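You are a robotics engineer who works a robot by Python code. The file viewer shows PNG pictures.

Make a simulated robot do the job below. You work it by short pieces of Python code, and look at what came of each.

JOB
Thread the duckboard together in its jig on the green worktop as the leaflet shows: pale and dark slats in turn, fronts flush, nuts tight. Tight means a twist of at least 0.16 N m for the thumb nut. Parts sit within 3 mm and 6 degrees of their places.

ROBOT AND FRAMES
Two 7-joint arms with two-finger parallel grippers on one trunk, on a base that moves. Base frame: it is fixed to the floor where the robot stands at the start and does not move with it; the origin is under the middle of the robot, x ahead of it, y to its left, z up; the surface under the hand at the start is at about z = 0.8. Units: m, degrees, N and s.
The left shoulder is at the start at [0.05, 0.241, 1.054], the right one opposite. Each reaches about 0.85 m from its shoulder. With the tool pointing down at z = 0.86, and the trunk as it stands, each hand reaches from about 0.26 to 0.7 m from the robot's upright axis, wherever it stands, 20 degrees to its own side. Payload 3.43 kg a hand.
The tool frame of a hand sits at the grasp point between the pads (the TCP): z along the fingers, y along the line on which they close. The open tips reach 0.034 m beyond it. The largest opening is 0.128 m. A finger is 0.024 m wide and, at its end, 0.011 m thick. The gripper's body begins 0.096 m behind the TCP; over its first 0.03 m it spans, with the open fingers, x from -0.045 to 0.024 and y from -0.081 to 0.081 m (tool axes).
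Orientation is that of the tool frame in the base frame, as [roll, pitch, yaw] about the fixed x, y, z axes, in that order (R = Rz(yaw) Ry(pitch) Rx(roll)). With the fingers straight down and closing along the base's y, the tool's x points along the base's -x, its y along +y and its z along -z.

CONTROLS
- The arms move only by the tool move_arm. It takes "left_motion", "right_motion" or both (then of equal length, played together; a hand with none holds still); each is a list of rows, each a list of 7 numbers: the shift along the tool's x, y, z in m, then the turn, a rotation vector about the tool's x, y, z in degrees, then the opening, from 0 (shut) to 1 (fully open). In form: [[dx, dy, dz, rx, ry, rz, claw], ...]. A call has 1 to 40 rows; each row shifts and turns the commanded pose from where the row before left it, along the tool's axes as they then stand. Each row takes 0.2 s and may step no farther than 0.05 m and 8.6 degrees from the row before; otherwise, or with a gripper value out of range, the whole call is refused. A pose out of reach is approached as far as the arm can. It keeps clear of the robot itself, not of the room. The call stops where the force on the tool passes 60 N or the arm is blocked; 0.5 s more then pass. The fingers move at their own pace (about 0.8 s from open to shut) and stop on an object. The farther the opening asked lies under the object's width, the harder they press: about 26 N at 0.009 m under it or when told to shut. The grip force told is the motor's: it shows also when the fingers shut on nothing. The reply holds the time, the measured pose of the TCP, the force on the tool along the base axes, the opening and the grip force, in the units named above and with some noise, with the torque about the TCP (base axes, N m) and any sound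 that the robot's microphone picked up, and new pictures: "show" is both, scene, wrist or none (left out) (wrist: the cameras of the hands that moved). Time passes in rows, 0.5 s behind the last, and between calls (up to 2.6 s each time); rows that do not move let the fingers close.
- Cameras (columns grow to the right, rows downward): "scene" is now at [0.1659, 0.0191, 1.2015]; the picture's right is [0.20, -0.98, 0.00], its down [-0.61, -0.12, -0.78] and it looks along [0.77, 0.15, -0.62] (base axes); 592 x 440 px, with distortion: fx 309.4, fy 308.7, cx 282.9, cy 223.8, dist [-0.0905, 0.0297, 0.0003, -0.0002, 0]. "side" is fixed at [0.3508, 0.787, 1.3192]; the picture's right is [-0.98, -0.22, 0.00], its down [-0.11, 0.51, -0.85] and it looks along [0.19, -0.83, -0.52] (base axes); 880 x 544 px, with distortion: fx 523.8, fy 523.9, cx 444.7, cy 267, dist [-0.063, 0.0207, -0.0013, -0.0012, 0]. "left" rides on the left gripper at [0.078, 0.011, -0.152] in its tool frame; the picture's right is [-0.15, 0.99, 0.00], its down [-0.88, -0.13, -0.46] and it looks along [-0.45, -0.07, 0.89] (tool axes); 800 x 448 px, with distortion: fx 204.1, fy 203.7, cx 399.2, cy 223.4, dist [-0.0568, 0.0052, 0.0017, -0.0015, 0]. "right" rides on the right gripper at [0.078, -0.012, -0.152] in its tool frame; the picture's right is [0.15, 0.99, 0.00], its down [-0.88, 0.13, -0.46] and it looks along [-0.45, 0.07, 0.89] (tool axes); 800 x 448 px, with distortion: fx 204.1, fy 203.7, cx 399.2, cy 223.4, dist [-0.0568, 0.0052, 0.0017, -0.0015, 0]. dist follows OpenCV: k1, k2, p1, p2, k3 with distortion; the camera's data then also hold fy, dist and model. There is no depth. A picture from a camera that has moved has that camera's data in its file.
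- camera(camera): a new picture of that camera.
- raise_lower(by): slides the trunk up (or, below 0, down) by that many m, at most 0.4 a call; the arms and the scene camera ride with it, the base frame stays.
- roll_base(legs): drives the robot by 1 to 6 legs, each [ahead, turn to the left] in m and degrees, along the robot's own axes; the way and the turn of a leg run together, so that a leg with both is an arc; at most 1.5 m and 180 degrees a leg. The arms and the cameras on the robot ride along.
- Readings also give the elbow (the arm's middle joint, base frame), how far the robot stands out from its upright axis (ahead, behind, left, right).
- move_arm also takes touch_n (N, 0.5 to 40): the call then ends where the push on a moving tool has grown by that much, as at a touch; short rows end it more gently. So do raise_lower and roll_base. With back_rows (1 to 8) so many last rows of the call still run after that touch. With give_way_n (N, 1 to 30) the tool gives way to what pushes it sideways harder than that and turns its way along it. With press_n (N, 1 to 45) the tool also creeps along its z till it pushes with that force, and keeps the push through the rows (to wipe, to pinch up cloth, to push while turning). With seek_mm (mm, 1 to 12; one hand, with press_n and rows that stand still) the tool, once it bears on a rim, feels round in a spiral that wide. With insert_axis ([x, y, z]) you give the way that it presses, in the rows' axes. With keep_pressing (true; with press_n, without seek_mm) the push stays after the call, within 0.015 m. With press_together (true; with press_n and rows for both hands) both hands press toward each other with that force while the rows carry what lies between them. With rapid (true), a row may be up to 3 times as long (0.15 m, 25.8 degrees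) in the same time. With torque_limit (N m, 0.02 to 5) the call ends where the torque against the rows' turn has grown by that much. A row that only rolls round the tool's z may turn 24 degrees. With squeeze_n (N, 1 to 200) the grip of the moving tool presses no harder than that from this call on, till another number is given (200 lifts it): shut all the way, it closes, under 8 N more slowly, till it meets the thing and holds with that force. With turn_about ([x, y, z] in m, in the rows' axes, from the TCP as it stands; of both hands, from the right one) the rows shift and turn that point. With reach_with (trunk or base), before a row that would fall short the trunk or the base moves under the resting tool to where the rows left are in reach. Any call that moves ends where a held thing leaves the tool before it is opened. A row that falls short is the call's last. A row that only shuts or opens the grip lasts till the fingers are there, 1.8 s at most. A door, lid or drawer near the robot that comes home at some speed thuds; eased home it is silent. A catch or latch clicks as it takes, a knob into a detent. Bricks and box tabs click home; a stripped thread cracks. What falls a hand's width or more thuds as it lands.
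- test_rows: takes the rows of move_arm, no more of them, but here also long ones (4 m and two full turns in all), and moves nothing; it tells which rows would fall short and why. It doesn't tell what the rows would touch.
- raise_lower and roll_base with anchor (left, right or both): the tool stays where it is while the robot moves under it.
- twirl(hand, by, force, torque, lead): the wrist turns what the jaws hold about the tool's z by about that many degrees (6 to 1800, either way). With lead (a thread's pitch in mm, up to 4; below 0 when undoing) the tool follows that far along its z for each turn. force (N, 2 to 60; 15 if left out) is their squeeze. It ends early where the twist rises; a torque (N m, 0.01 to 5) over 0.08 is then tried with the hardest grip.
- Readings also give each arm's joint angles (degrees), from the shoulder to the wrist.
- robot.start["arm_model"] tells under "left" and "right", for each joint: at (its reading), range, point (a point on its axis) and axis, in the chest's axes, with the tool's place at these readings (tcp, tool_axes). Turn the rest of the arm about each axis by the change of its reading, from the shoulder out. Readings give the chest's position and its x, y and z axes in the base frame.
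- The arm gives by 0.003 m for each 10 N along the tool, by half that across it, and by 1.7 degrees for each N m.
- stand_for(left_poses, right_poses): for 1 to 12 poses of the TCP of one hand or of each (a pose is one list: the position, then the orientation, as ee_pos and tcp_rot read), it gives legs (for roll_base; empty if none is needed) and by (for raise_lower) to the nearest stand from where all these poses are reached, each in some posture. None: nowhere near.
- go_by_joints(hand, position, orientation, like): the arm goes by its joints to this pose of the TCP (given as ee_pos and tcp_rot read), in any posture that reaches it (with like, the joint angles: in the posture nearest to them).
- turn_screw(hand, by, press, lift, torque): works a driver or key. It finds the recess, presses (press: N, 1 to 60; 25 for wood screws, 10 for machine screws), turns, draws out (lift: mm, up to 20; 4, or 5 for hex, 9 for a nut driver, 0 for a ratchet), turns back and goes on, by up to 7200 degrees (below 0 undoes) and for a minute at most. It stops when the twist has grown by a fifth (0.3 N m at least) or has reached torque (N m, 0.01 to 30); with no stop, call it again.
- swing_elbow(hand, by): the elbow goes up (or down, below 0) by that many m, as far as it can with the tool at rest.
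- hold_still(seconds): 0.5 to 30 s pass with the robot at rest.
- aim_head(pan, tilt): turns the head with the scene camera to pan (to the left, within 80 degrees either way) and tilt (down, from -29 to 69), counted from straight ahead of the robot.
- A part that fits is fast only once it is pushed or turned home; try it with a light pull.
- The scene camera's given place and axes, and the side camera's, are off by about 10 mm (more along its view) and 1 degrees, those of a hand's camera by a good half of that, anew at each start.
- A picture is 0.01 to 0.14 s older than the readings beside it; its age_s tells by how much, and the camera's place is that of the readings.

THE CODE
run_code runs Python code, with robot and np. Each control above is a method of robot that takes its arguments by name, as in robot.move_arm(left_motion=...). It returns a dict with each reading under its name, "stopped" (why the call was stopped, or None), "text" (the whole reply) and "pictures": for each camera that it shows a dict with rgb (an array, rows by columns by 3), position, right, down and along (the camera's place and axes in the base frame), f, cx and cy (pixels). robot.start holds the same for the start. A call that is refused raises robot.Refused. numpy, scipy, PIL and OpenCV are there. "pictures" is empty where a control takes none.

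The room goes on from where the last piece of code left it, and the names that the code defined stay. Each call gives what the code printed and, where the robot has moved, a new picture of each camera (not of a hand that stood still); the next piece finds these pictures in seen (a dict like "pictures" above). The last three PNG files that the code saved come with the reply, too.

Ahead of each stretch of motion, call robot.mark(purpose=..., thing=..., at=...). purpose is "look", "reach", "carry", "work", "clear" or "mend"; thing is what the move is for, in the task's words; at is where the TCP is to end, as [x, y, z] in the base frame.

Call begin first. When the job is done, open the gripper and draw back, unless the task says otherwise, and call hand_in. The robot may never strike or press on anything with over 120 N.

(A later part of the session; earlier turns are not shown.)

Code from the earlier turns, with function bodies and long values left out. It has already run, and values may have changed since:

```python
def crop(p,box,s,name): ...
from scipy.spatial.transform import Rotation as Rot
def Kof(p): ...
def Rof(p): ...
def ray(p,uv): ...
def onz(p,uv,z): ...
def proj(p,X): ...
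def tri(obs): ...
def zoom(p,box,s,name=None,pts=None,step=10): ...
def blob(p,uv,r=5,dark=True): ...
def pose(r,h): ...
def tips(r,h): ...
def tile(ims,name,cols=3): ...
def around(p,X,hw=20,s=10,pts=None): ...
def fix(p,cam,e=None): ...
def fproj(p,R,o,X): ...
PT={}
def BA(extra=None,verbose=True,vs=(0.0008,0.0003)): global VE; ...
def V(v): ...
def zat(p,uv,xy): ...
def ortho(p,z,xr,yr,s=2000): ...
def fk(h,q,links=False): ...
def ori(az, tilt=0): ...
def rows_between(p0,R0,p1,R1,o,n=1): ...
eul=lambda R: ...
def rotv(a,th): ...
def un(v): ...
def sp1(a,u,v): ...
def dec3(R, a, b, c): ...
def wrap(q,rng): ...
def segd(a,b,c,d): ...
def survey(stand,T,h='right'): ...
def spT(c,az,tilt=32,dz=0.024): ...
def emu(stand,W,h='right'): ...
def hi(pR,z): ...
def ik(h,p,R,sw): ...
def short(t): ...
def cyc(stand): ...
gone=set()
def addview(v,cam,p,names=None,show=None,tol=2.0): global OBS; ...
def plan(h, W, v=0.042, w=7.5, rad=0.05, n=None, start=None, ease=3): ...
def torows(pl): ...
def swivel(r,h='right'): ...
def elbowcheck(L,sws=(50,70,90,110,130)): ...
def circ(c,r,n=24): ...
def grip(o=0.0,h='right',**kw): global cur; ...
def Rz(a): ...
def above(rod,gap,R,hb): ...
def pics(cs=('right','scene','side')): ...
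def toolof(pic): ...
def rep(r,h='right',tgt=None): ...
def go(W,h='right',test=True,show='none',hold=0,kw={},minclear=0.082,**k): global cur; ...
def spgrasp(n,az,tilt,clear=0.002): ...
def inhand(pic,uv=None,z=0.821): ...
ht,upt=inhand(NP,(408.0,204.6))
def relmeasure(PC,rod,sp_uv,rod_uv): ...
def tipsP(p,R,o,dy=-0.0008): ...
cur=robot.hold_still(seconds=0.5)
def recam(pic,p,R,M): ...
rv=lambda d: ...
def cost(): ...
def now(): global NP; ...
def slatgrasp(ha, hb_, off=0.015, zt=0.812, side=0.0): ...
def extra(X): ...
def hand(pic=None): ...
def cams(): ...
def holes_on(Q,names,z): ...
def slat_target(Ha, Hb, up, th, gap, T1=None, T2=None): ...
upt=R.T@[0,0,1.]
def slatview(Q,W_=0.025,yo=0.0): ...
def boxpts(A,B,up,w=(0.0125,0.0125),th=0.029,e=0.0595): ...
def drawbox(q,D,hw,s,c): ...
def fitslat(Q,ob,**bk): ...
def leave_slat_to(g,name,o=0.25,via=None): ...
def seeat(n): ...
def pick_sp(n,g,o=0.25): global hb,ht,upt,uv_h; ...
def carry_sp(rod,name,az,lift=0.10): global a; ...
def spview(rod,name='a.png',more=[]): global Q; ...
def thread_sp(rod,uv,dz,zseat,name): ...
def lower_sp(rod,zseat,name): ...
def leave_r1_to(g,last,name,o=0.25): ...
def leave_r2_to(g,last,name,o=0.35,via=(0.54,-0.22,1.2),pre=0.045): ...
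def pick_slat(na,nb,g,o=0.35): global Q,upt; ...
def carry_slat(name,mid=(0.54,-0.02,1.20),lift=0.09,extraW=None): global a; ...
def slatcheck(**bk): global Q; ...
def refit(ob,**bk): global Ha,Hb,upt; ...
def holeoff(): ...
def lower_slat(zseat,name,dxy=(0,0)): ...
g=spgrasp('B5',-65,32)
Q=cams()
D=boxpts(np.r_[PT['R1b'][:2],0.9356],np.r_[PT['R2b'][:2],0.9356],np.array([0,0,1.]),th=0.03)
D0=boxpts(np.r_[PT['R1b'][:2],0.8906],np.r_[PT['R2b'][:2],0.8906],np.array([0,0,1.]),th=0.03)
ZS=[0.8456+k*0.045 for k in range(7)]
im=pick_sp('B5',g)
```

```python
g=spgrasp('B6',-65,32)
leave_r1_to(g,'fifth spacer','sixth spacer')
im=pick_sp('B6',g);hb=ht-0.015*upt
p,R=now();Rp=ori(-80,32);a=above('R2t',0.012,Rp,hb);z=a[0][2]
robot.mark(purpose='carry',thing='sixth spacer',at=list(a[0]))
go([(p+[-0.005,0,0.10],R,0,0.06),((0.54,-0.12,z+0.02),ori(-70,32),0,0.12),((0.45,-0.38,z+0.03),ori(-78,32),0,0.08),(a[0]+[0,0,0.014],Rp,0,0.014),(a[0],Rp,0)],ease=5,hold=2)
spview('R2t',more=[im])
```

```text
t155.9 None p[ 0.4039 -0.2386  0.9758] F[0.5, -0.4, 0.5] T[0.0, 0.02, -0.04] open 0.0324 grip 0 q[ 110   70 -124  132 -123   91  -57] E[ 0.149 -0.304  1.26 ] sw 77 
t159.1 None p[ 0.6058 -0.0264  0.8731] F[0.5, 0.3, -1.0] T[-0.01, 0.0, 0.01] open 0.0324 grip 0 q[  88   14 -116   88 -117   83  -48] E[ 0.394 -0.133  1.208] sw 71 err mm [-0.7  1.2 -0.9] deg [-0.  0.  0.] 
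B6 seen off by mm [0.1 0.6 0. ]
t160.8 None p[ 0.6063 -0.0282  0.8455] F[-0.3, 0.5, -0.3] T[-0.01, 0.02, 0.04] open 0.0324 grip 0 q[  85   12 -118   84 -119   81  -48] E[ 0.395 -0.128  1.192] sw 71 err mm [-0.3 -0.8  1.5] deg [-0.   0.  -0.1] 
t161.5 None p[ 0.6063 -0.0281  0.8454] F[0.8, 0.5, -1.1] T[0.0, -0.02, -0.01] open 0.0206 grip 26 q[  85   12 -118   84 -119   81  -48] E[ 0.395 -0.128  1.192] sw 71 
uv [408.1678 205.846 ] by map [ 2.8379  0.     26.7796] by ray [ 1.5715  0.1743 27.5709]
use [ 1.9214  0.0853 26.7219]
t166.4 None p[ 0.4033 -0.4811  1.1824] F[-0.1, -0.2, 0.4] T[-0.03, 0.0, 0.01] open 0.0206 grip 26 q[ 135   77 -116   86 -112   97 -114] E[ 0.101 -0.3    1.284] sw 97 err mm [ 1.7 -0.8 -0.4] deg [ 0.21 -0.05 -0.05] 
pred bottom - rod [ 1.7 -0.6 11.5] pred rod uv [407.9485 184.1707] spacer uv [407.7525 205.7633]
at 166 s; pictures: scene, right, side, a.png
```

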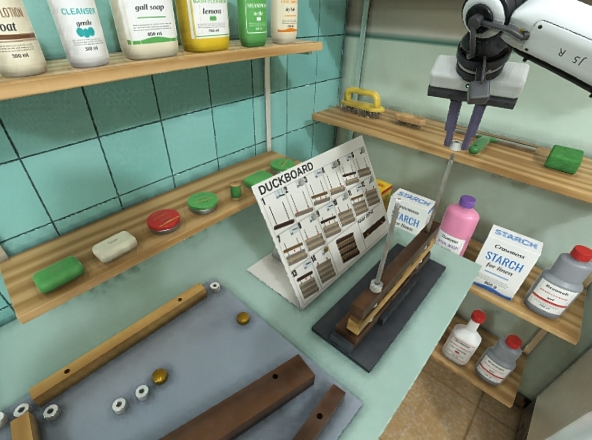

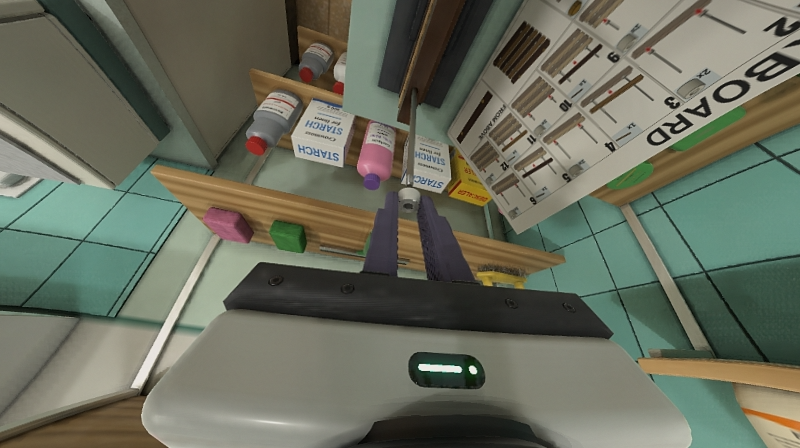

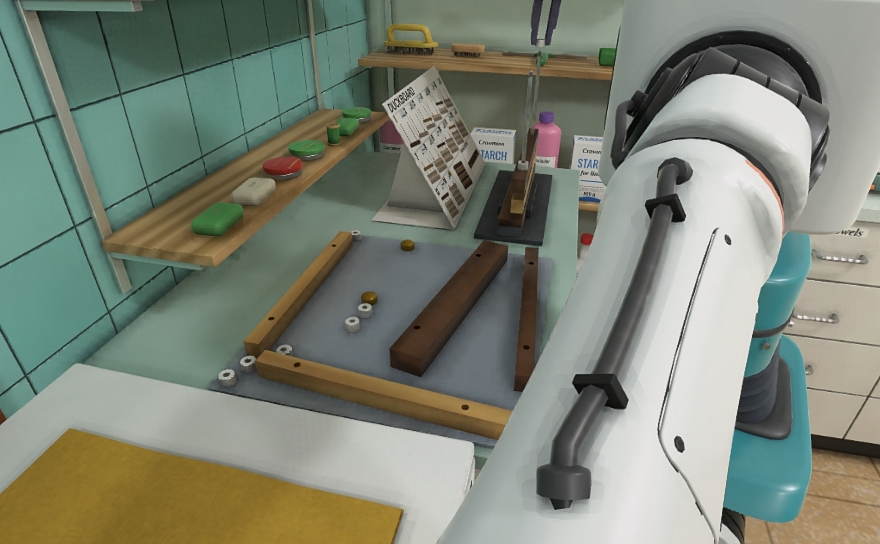

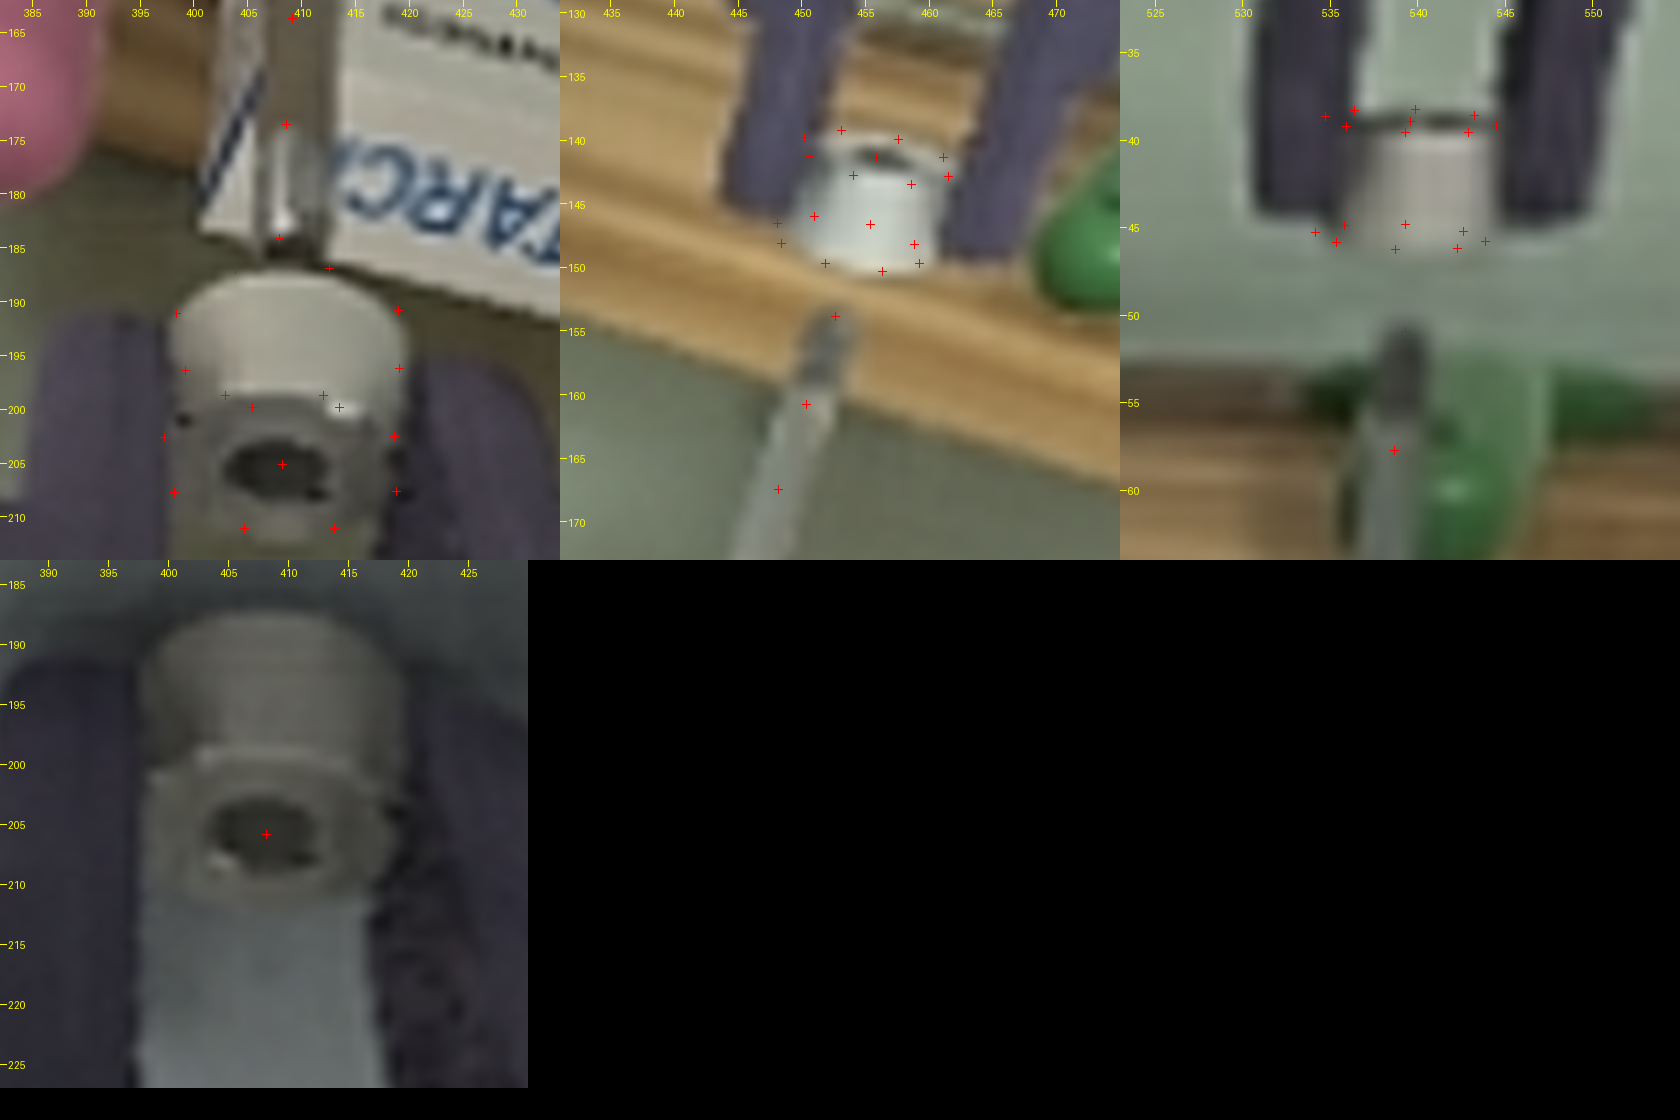

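```python
thread_sp('R2t',(409.4,185.2),0.0005,ZS[2],'sixth spacer')
print(cur['robot x, y, heading'],cur['trunk travel left (down, up)'])
def tiltslat(g,t,piv=0.022):
    # lean the hand along the slat (toward the hand's forward side) about the pad centre
    R=g[1]@Rot.from_euler('y',-t,degrees=True).as_matrix();return g[0]+g[1][:,2]*piv-R[:,2]*piv,R
p,R=now()
for nm,g in[('P3',slatgrasp('P3n','P3f')),('P3 0',slatgrasp('P3n','P3f',off=0.0)),('P3 t',tiltslat(slatgrasp('P3n','P3f'),-12)),('P2',slatgrasp('P2a','P2b'))]:
    W=[((p[0],p[1]+0.025,1.2),R),((0.54,-0.15,1.2),ori(-60,10)),(g[0]+[0,0,0.14],g[1]),(g[0]+[0,0,0.045],g[1]),g]
    rows=[];p0,R0=p,R
    for q_,Q_ in W: rows+=rows_between(p0,R0,np.array(q_),Q_,0.3);p0,R0=np.array(q_),Q_
    print(nm,g[1][:,2],robot.test_rows(right_motion=rows)['text'])
```

```text
correction [-0.   0.2  0. ] gap 0.011008678655371584
t168.3 None p[ 0.4033 -0.4807  1.1511] F[0.5, 0.5, 0.7] T[0.05, 0.02, -0.01] open 0.0206 grip 26 q[ 132   79 -117   88 -113   94 -112] E[ 0.097 -0.303  1.27 ] sw 96 err mm [ 0.   0.2 -0.3] deg [0. 0. 0.] 
t170.7 None p[ 0.4011 -0.4803  0.9786] F[1.6, 0.6, 0.7] T[0.01, -0.02, 0.04] open 0.0206 grip 26 q[ 112   82 -123   93 -120   71  -98] E[ 0.091 -0.308  1.236] sw 80 err mm [-0.1  0.   0.8] deg [ 0.24 -0.22  0.16] 
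spacer at [ 0.4035 -0.4925  0.9399]
[0.1326, 0.2466, -16.1] [-0.398, 0.003]
P3 [ 0.  0. -1.] right hand would fall short: row 3, 4, 5 (row 3: the arm would meet the robot's body; short by 0.021 m and 2.0 degrees; no clear posture reaches the last pose from here; it does with the tool turned by [15.0, -2.0, 0.0] degrees about the base axes; with reach_with the robot looks for a place from which the rows are in reach)
P3 0 [ 0.  0. -1.] right hand would fall short: row 3, 4, 5 (row 3: the arm would meet the robot's body; short by 0.017 m and 2.0 degrees; no clear posture reaches the last pose from here; it does with the tool turned by [12.0, 9.0, 0.0] degrees about the base axes; with reach_with the robot looks for a place from which the rows are in reach)
P3 t [-0.2068  0.0216 -0.9781] right hand would fall short: row 3, 4, 5 (row 3: the arm would meet the robot's body; short by 0.042 m and 5.0 degrees; no clear posture reaches the last pose from here; it does with the tool turned by [15.0, -2.0, -3.0] degrees about the base axes; with reach_with the robot looks for a place from which the rows are in reach)
P2 [ 0.  0. -1.] right hand would fall short: row 3, 4, 5 (row 3: the arm would meet the robot's body; short by 0.027 m and 2.0 degrees; no clear posture reaches the last pose from here; it does with the base 0.1 m ahead and 0.0 to the left; it does with the tool turned by [21.0, -22.0, 0.0] degrees about the base axes; with reach_with the robot looks for a place from which the rows are in reach)
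at 171 s; pictures: scene, right, side
```

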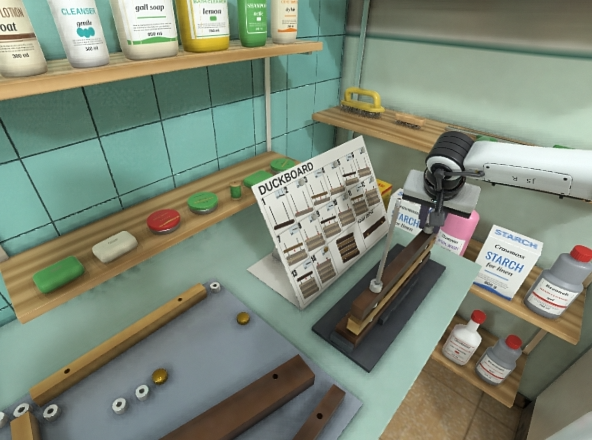

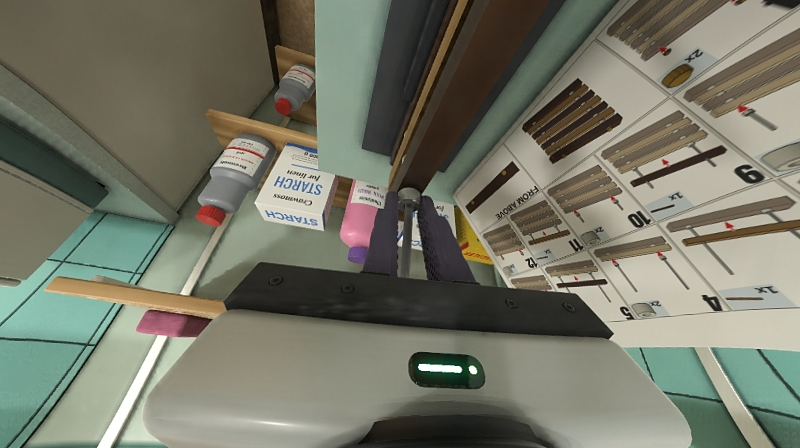

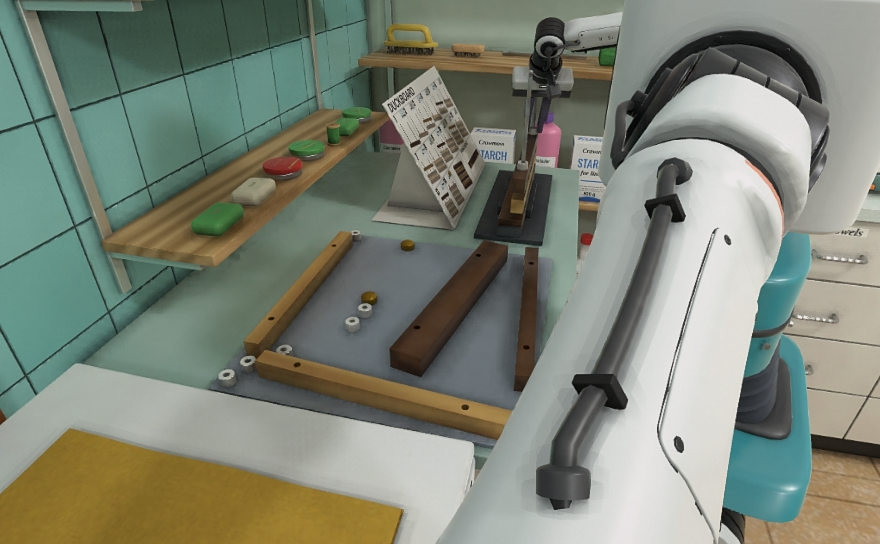

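```python
def emu2(dh,W,dz=0,dx=0):
    c=np.r_[cur['robot x, y, heading'][:2],0];Rb=Rz(dh);hd=np.radians(cur['robot x, y, heading'][2]+dh)
    c2=c+dx*np.array([np.cos(hd),np.sin(hd),0])
    p,R=pose(cur,'right');rows=[]
    for x in W:
        q2=Rb.T@(np.array(x[0])-c2)+c-[0,0,dz];Q2=Rb.T@x[1];rows+=rows_between(p,R,q2,Q2,0.3);p,R=q2,Q2
    return short(robot.test_rows(right_motion=rows)['text'])[:110]
p,R=now();up0=(np.array([p[0],p[1]+0.025,1.2]),R)
def cyc2(dh,dx=0):
  print('turn',dh,'ahead',dx)
  for n,az0,rod,az in(('B2',5,'R1t',-75),('A3',10,'R1t',-75),('A1',35,'R2t',-80),('A2',25,'R1t',-75),('A6',-25,'R2t',-80)):
    g=spgrasp(n,az0,32);pl=above(rod,0.026,ori(az,32),hb);mid=(np.array([0.50,-0.12,1.2]),ori((az+az0)/2,32))
    print(' ',n,emu2(dh,[up0,mid,hi(g,0.97),g,hi(g,0.95),mid,pl,hi(pl,1.03)],dx=dx))
  for n,g in(('P3',slatgrasp('P3n','P3f')),('P3 lean',tiltslat(slatgrasp('P3n','P3f'),15)),('D1',slatgrasp('D1a','D1b')),('P2',slatgrasp('P2a','P2b'))):
    pl=(np.array([0.405,-0.389,1.205]),ori(-90.7,15 if 'lean' in n else 0));mid=(np.array([0.53,-0.02,1.2]),ori(-85))
    print(' ',n,emu2(dh,[up0,mid,hi(g,0.97),g,hi(g,0.95),mid,pl,hi(pl,1.03)],dx=dx))
for dh in(0,5,7,9): cyc2(dh)
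```

```text
turn 0 ahead 0
  B2 every row is in reach
  A3 every row is in reach
  A1 row 3, 4, 5 (row 3: the arm would meet the robot's body; short by 0.013 m and 1.0 degrees; another posture of 
  A2 row 4 (row 4: the arm would meet the robot's body; short by 0.021 m and 0.0 degrees; another posture of the ar
  A6 every row is in reach
  P3 row 3, 4, 5 (row 3: the arm would meet the robot's body; short by 0.021 m and 4.0 degrees; another posture of 
  P3 lean row 3, 4, 5 (row 3: the arm would meet the robot's body; short by 0.021 m and 4.0 degrees; another posture of 
  D1 every row is in reach
  P2 row 3, 4, 5 (row 3: the arm is stretched; short by 0.025 m and 0.0 degrees; another posture of the arm reaches
turn 5 ahead 0
  B2 every row is in reach
  A3 every row is in reach
  A1 row 4 (row 4: the arm would meet the robot's body; short by 0.011 m and 0.0 degrees; another posture of the ar
  A2 every row is in reach
  A6 every row is in reach
  P3 every row is in reach
  P3 lean every row is in reach
  D1 every row is in reach
  P2 row 4, 5 (row 4: the arm is stretched; short by 0.061 m and 0.0 degrees; another posture of the arm reaches th
turn 7 ahead 0
  B2 every row is in reach
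  A3 every row is in reach
  A1 every row is in reach
  A2 every row is in reach
  A6 every row is in reach
  P3 every row is in reach
  P3 lean every row is in reach
  D1 row 3 (row 3: joint 4 at its end ; short by 0.007 m and 0.0 degrees; another posture of the arm reaches the la
  P2 row 4 (row 4: joint 4 at its end ; short by 0.011 m and 0.0 degrees; another posture of the arm reaches the la
turn 9 ahead 0
  B2 row 7 (row 7: joint 1, 6 at its end ; short by 0.012 m and 3.0 degrees; another posture of the arm reaches the
  A3 row 7 (row 7: joint 1, 6 at its end ; short by 0.013 m and 3.0 degrees; another posture of the arm reaches the
  A1 every row is in reach
  A2 row 7, 8 (row 7: joint 1, 6 at its end ; short by 0.014 m and 4.0 degrees; another posture of the arm reaches 
  A6 every row is in reach
  P3 every row is in reach
  P3 lean row 7 (row 7: joint 1, 6 at its end ; short by 0.048 m and 2.0 degrees; another posture of the arm reaches the
  D1 row 3, 4, 5 (row 3: joint 4 at its end ; short by 0.025 m and 0.0 degrees; another posture of the arm reaches 
  P2 every row is in reach
at 171 s; pictures: scene, side
```

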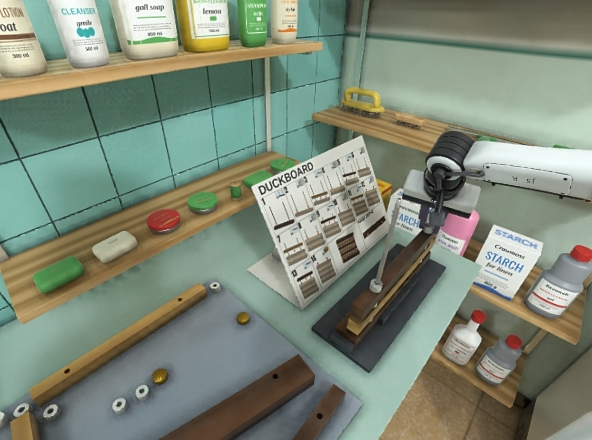

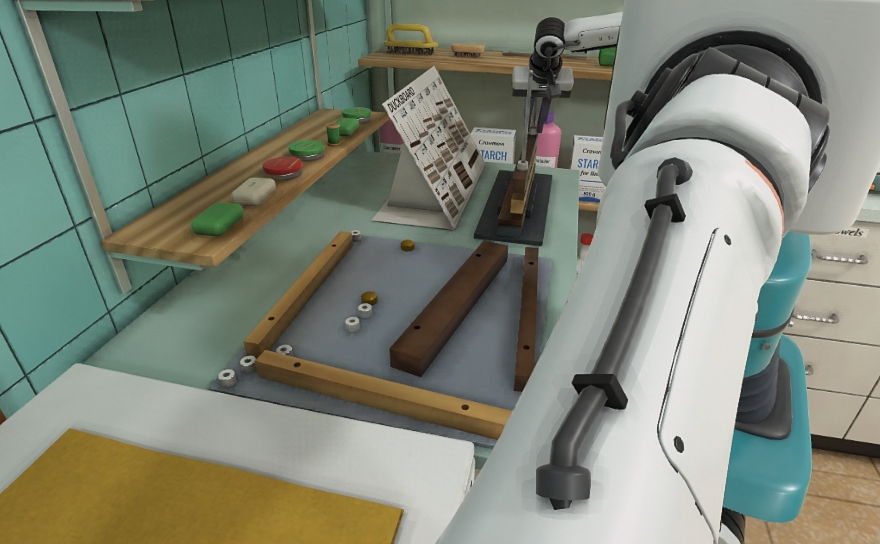

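```python
p,R=now();g=slatgrasp('P3n','P3f')
robot.mark(purpose='clear',thing='sixth spacer',at=[p[0],p[1]+0.025,1.2])
grip(0.27)
robot.mark(purpose='reach',thing='second pale slat',at=list(g[0]))
p,R=now()
go([(p+[-0.003,0.02,0.035],R,0.27,0.02),((p[0],p[1]+0.025,1.2),ori(-78,28),0.3,0.04),((0.53,-0.18,1.2),ori(-52,14),0.35,0.1),((0.565,0.20,1.02),ori(-14),0.35)],ease=4)
cur=robot.roll_base(legs=[[0,5.5]]);rep(cur);print(cur['robot x, y, heading'])
go([(g[0]+[0,-0.005,0.10],g[1],0.35,0.05),(g[0]+[0,0,0.045],g[1],0.35)],hold=1)
```

```text
t171.4 None p[ 0.4006 -0.4815  0.978 ] F[-0.1, 0.4, 0.2] T[0.0, -0.01, 0.0] open 0.0350 grip 0 q[ 112   82 -123   93 -120   72  -98] E[ 0.09  -0.306  1.239] sw 80 
t177.1 None p[0.5624 0.2016 1.0203] F[0.4, 0.0, 0.3] T[-0.03, 0.0, -0.02] open 0.0449 grip 0 q[ 101    0  -98   81  -78   84 -102] E[ 0.415 -0.061  1.285] sw 77 err mm [-2.6  1.6  0.3] deg [-0.07 -0.29  0.3 ] 
t178.2 None p[0.5664 0.2433 1.0199] F[-0.2, -1.2, 0.6] T[-0.04, 0.02, 0.0] open 0.0449 grip 0 q[ 101    0  -98   81  -78   84 -102] E[ 0.448 -0.03   1.285] sw 77 
[0.1358, 0.2492, -10.3]
t179.8 None p[0.5511 0.319  0.8906] F[-0.9, -0.7, -0.3] T[0.0, 0.0, -0.02] open 0.0449 grip 0 q[  88  -16 -107   68  -86   74 -101] E[0.448 0.048 1.208] sw 78 err mm [-0.7 -1.8 -0.4] deg [-0.01 -0.1  -0.13]
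at 180 s; pictures: scene, right, left, side
```

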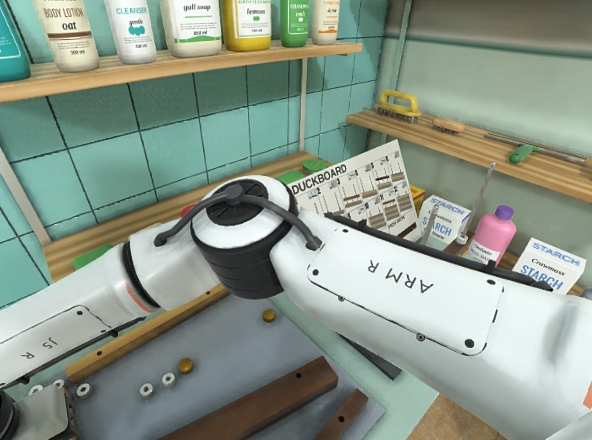

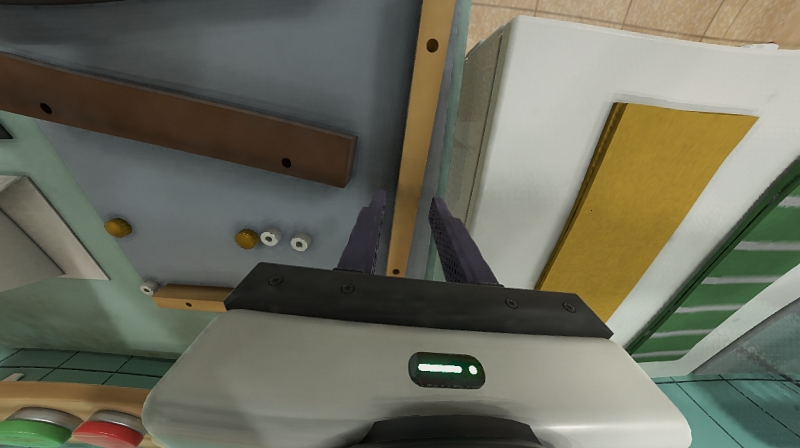

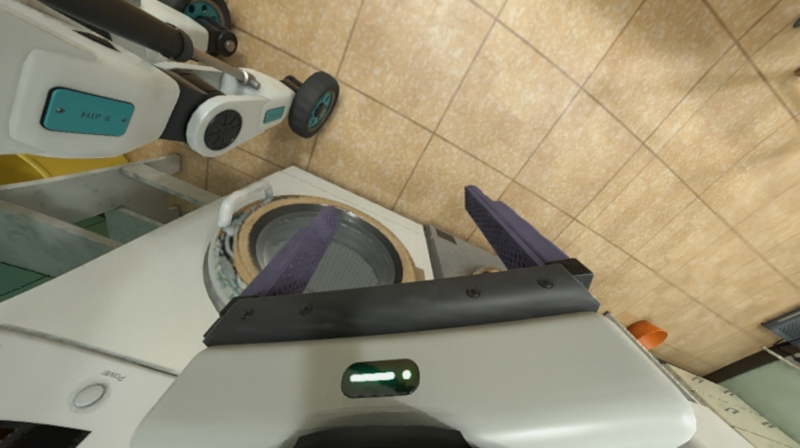

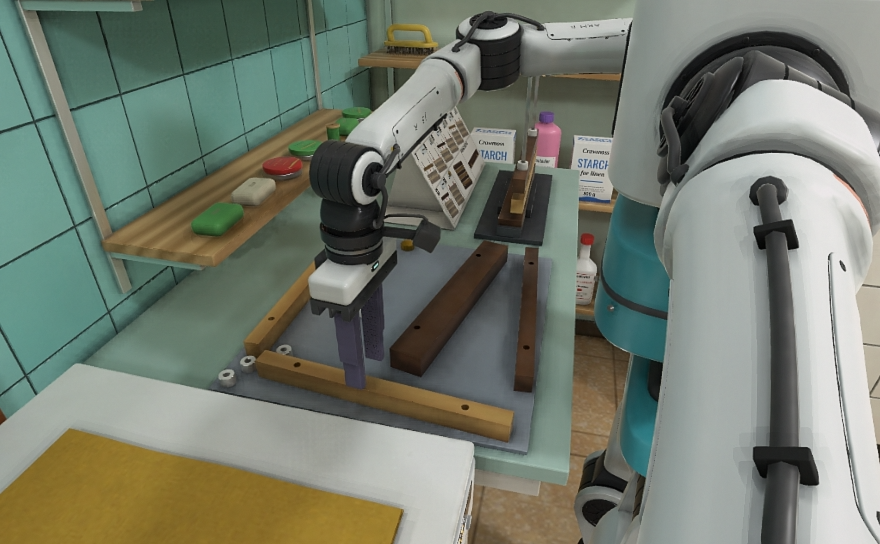

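```python
pick_slat('P3n','P3f',g)
```

```text
P3n pre [-0.6 -0.9  0. ]
P3f pre [-0.1 -1.1  0. ]
t181.3 None p[0.5513 0.322  0.8456] F[0.3, -0.5, 0.0] T[0.0, -0.01, -0.01] open 0.0449 grip 0 q[  82  -17 -110   64  -89   70 -102] E[0.443 0.061 1.18 ] sw 79 err mm [-0.5  1.2 -0.4] deg [ 0.09 -0.11 -0.13] 
t182.4 None p[0.5515 0.3223 0.8458] F[-0.3, -0.9, 0.2] T[-0.01, 0.04, 0.01] open 0.0245 grip 26 q[  82  -18 -110   63  -88   71 -103] E[0.442 0.06  1.182] sw 78 
P3n right [441.4  21.5] moved mm [-1.6  1.   0. ] tool [136.3   0.   10.2]
P3n side [464.7 407.6] moved mm [-0.2  1.2  0. ] tool [135.    0.4  10.2]
P3f right [392.4 300.7] moved mm [ 3.2  0.2 -0.1] tool [-108.8   -1.4    8.5]
P3f side [295.8 365.2] moved mm [ 0.3  1.6 -0.1] tool [-105.7   -0.3    8.5]
at 182 s; pictures: scene, right, side
```

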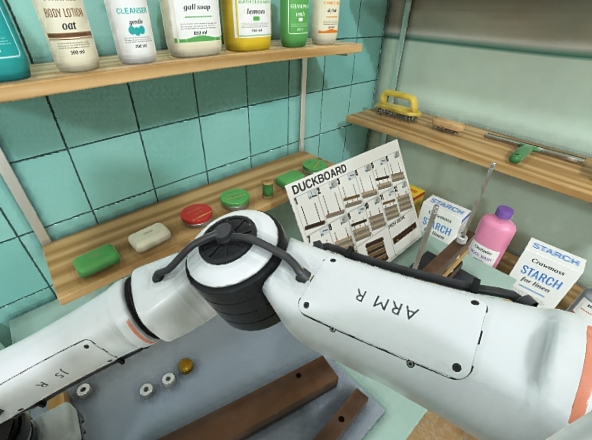

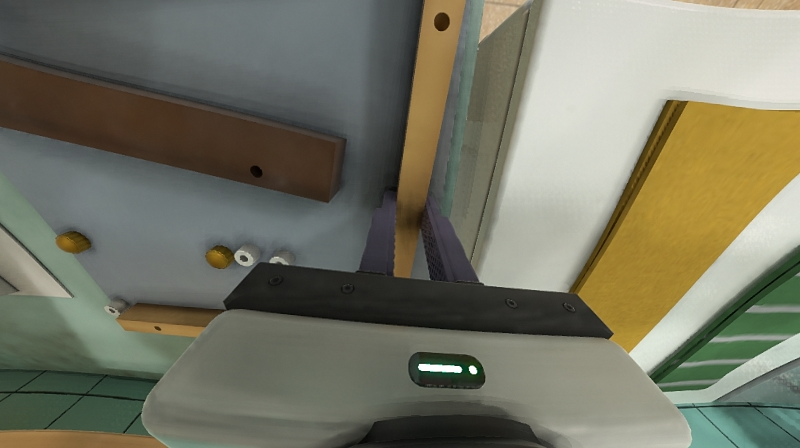

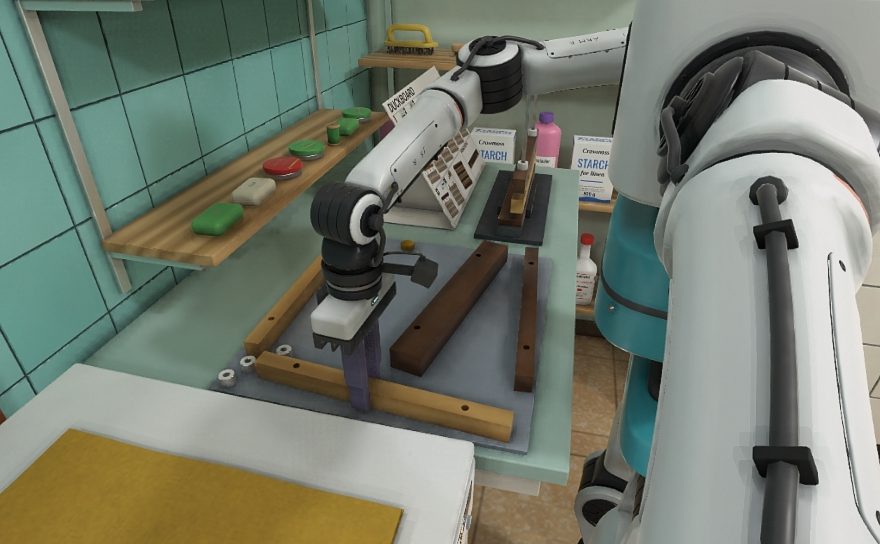

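```python
Ha=np.array([0.1361,-0.0001,0.0100]);Hb=np.array([-0.1040,0.0001,0.0087]);gone.add('P3')
p,R=now()
carry_slat('second pale slat',extraW=[(p+[0.003,-0.005,0.09],R,0,0.05),((0.56,0.16,1.08),ori(-50),0,0.1),((0.53,-0.05,1.20),ori(-86),0,0.1)])
slatcheck()
```

```text
t188.3 None p[ 0.4024 -0.388   1.1835] F[-0.3, -0.3, -1.4] T[-0.08, 0.0, 0.0] open 0.0245 grip 26 q[ 148   76 -125   75  -84  114 -104] E[ 0.145 -0.299  1.298] sw 101 err mm [-2.  -0.1 -0.1] deg [ 0.09 -0.2   0.02] 
hand uv [441.1482  21.2668] pred [441.1771  21.6707]
a-T1 [-1.9 -0.  12.2] b-T2 [-1.8 -0.  11.8]
scene hole a off px [1.1748 0.0314]
at 188 s; pictures: scene, right, side, a.png
```

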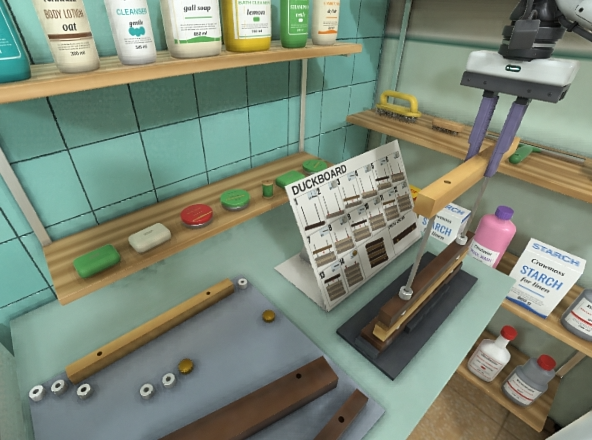

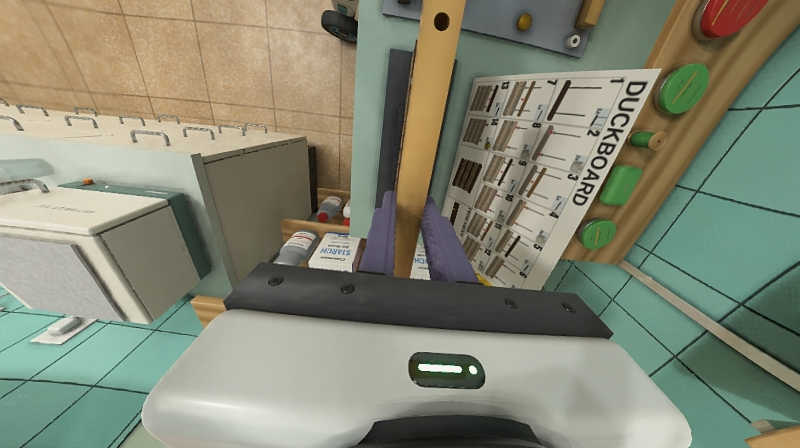

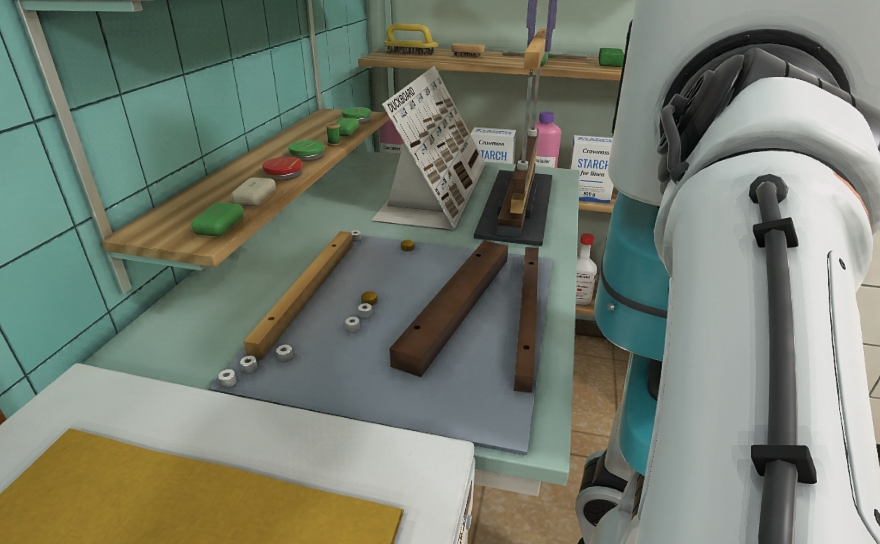

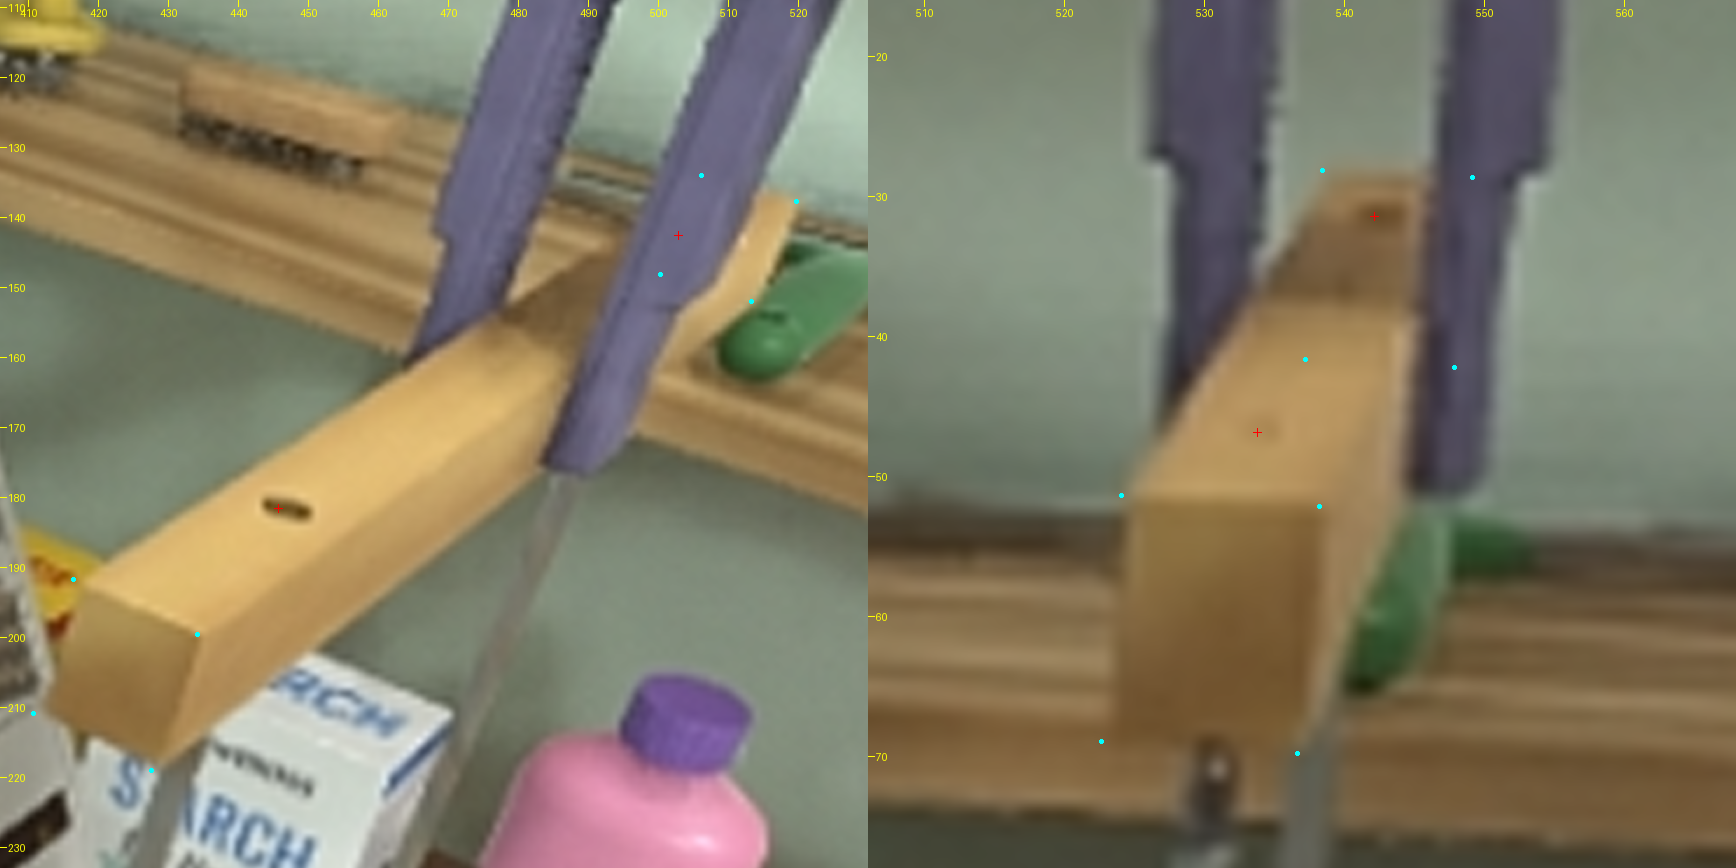

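```python
def thread_slat(bias,first):
    # bias: true minus predicted place of the holes (mm), first: first trim (mm)
    p,R=now();bias=np.r_[bias,0]/1e3
    go([(p+np.r_[first,-6]/1e3,R,0)],v=0.002,ease=1,kw=dict(touch_n=6))
    A,B=holeoff();A=A+bias;B=B+bias;m=(A+B)/2;yaw=np.degrees((A[0]-B[0])/0.24)
    if np.hypot(*m[:2])>0.0032 or cur['stopped']: return False
    p,R=now();d=-np.r_[m[:2],0]*0.75;R1=Rz(yaw*0.7)@R
    go([(p+d+[0,0,-0.002],R1,0,0.0),(p+d+[0,0,-min(A[2],B[2])-0.032],R1,0)],v=0.003,ease=1,kw=dict(touch_n=7),hold=1)
    holeoff();return not cur['stopped']
ok=thread_slat((-0.6,-0.2),(1.8,0))
if ok: lower_slat(ZS[2]+0.015-0.001,'second pale slat',dxy=(0.0006,0))
```

```text
t189.5 None p[ 0.4037 -0.387   1.1783] F[-0.6, 0.0, -1.3] T[-0.03, 0.0, 0.0] open 0.0245 grip 26 q[ 147   77 -125   75  -84  113 -104] E[ 0.143 -0.301  1.296] sw 100 err mm [-0.5  1.   0.8] deg [0.  0.1 0. ] 
a-T1 [-0.7  1.   7. ] b-T2 [-0.6  1.   6.6] uv [441.1473  21.2482]
t192.6 None p[ 0.4034 -0.3879  1.1389] F[0.4, 0.1, -1.3] T[-0.05, -0.03, -0.03] open 0.0245 grip 26 q[ 144   81 -126   79  -85  109 -103] E[ 0.134 -0.306  1.276] sw 100 err mm [-1.2 -0.3 -0.8] deg [-0.   -0.1   0.01] 
a-T1 [ -0.9   0.1 -32.4] b-T2 [ -0.8   0.1 -32.8] uv [442.2732  23.2954]
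t195.0 None p[ 0.4056 -0.388   0.991 ] F[0.2, -0.6, -0.8] T[-0.06, -0.04, 0.01] open 0.0245 grip 27 q[ 128   87 -130   86  -88   88 -102] E[ 0.116 -0.304  1.238] sw 87 err mm [ 0.6 -0.1  1.1] deg [ 0.09 -0.2   0.02] 
bottom at [ 0.4073 -0.2518  0.952 ] [ 0.4046 -0.4919  0.9516]
at 195 s; pictures: scene, right, side
```

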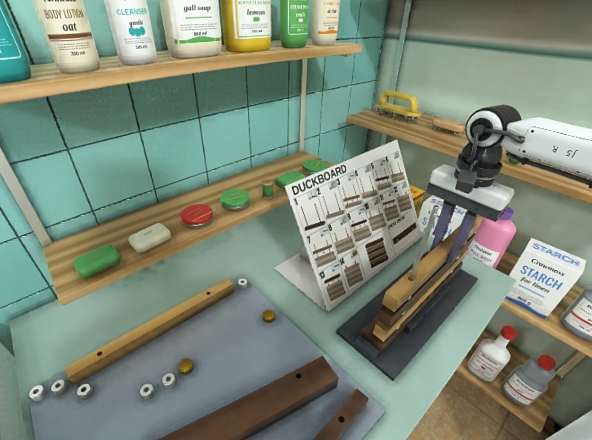

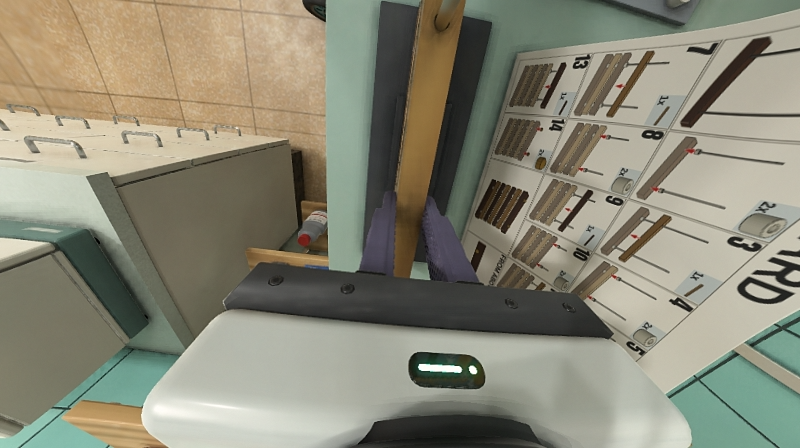

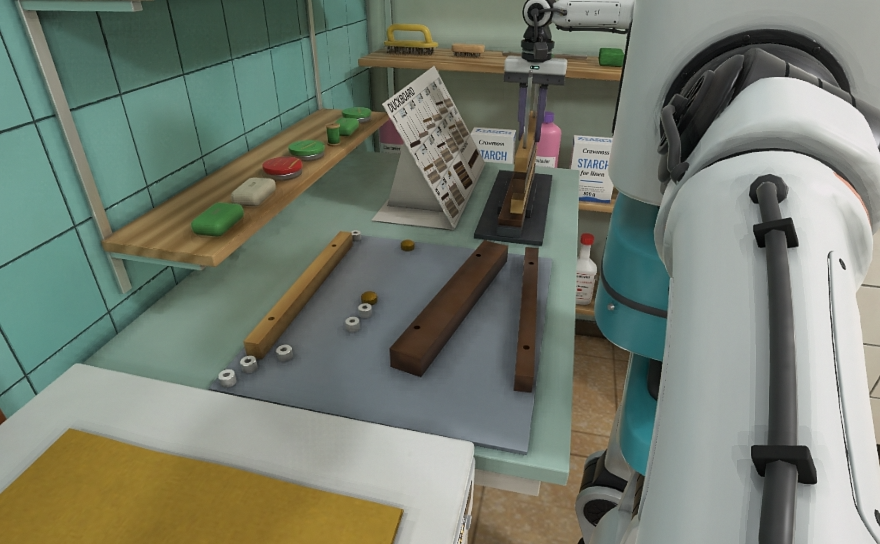

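```python
lastname='second pale slat'
p,R=now()
for az in(-72,-65,45):
    g=spgrasp('B2',az,32)
    print(az,emu2(0,[((p[0],p[1],1.195),R),((0.52,-0.2,1.2),ori(-80 if az<0 else -40,13)),hi(g,0.97),g,hi(g,0.95),((0.5,-0.12,1.2),ori(-75,32)),above('R1t',0.026,ori(-75,32),hb),above('R1t',-0.14,ori(-75,32),hb)]))
```

```text
-72 row 3, 4 (row 3: the arm would meet the robot's body; short by 0.011 m and 0.0 degrees; another posture of the
-65 row 4 (row 4: the arm would meet the robot's body; short by 0.011 m and 0.0 degrees; another posture of the ar
45 every row is in reach
at 195 s; pictures: scene, side
```

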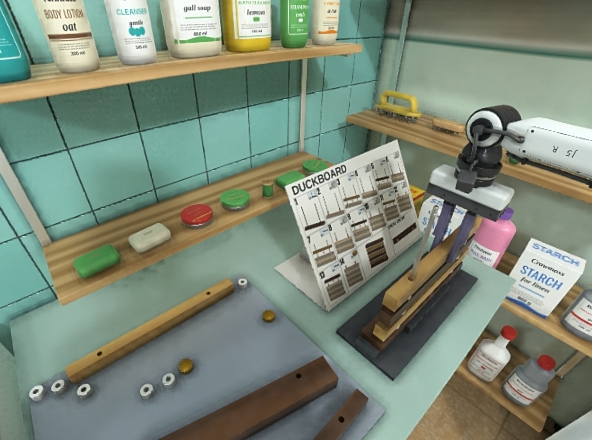

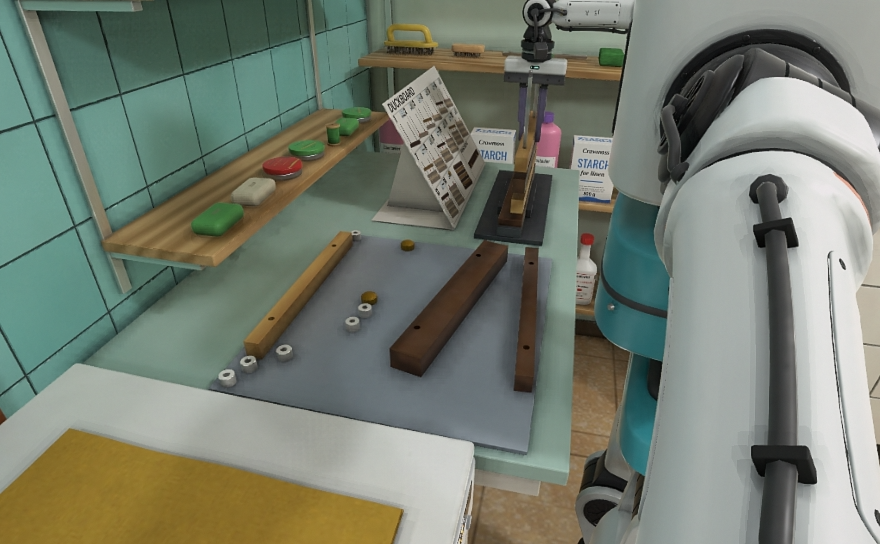

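```python
g=spgrasp('B3',-58,32)
print(emu2(0,[((p[0],p[1],1.195),R),((0.52,-0.2,1.2),ori(-78,13)),hi(g,0.97),g,hi(g,0.95),((0.5,-0.12,1.2),ori(-70,32)),above('R1t',0.026,ori(-75,32),hb),above('R1t',-0.14,ori(-75,32),hb)]))
leave_slat_to(g,'seventh spacer',via=(0.52,-0.2,1.20))
im=pick_sp('B3',g);hb=ht-0.015*upt
carry_sp('R1t','seventh spacer',-78)
spview('R1t',more=[im])
```

```text
every row is in reach
t195.8 None p[ 0.4056 -0.388   0.991 ] F[0.5, -0.6, 0.7] T[0.01, 0.01, 0.01] open 0.0406 grip 0 q[ 128   87 -130   86  -88   88 -102] E[ 0.113 -0.308  1.237] sw 87 
t201.3 None p[0.6118 0.1482 0.8709] F[1.1, 0.2, 0.4] T[-0.01, 0.01, -0.03] open 0.0326 grip 0 q[  92  -10 -123   77 -103   81  -41] E[0.452 0.014 1.228] sw 61 err mm [-1.5 -2.5 -3.1] deg [ 0.03  0.32 -0.16] 
B3 seen off by mm [-2.4 -0.3  0. ]
t203.0 None p[0.6157 0.1517 0.8443] F[0.1, 0.3, 0.4] T[-0.01, 0.02, -0.02] open 0.0326 grip 0 q[  86  -10 -122   73 -108   82  -42] E[0.448 0.018 1.194] sw 67 err mm [3.6 1.1 0.3] deg [-0.26  0.04 -0.21] 
t203.8 None p[0.6157 0.1517 0.8442] F[-0.1, 0.1, -0.9] T[-0.02, -0.02, -0.02] open 0.0210 grip 26 q[  86  -10 -122   72 -108   82  -42] E[0.448 0.018 1.194] sw 67 
uv [407.8039 205.9128] by map [ 2.6853  0.     25.5496] by ray [ 2.1522 -0.3383 25.8809]
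use [ 2.2989 -0.375  25.5256]
t208.3 None p[ 0.4041 -0.241   1.1813] F[-0.3, -0.5, -0.4] T[-0.01, 0.04, 0.0] open 0.0210 grip 26 q[ 150   74 -122  127  -93  115  -72] E[ 0.146 -0.297  1.31 ] sw 90 err mm [-0.4  0.1 -0.8] deg [0.29 0.06 0.2 ] 
pred bottom - rod [-0.4  0.3 11.1] pred rod uv [409.334  185.4107] spacer uv [407.902  206.2168]
at 208 s; pictures: scene, right, side, a.png
```

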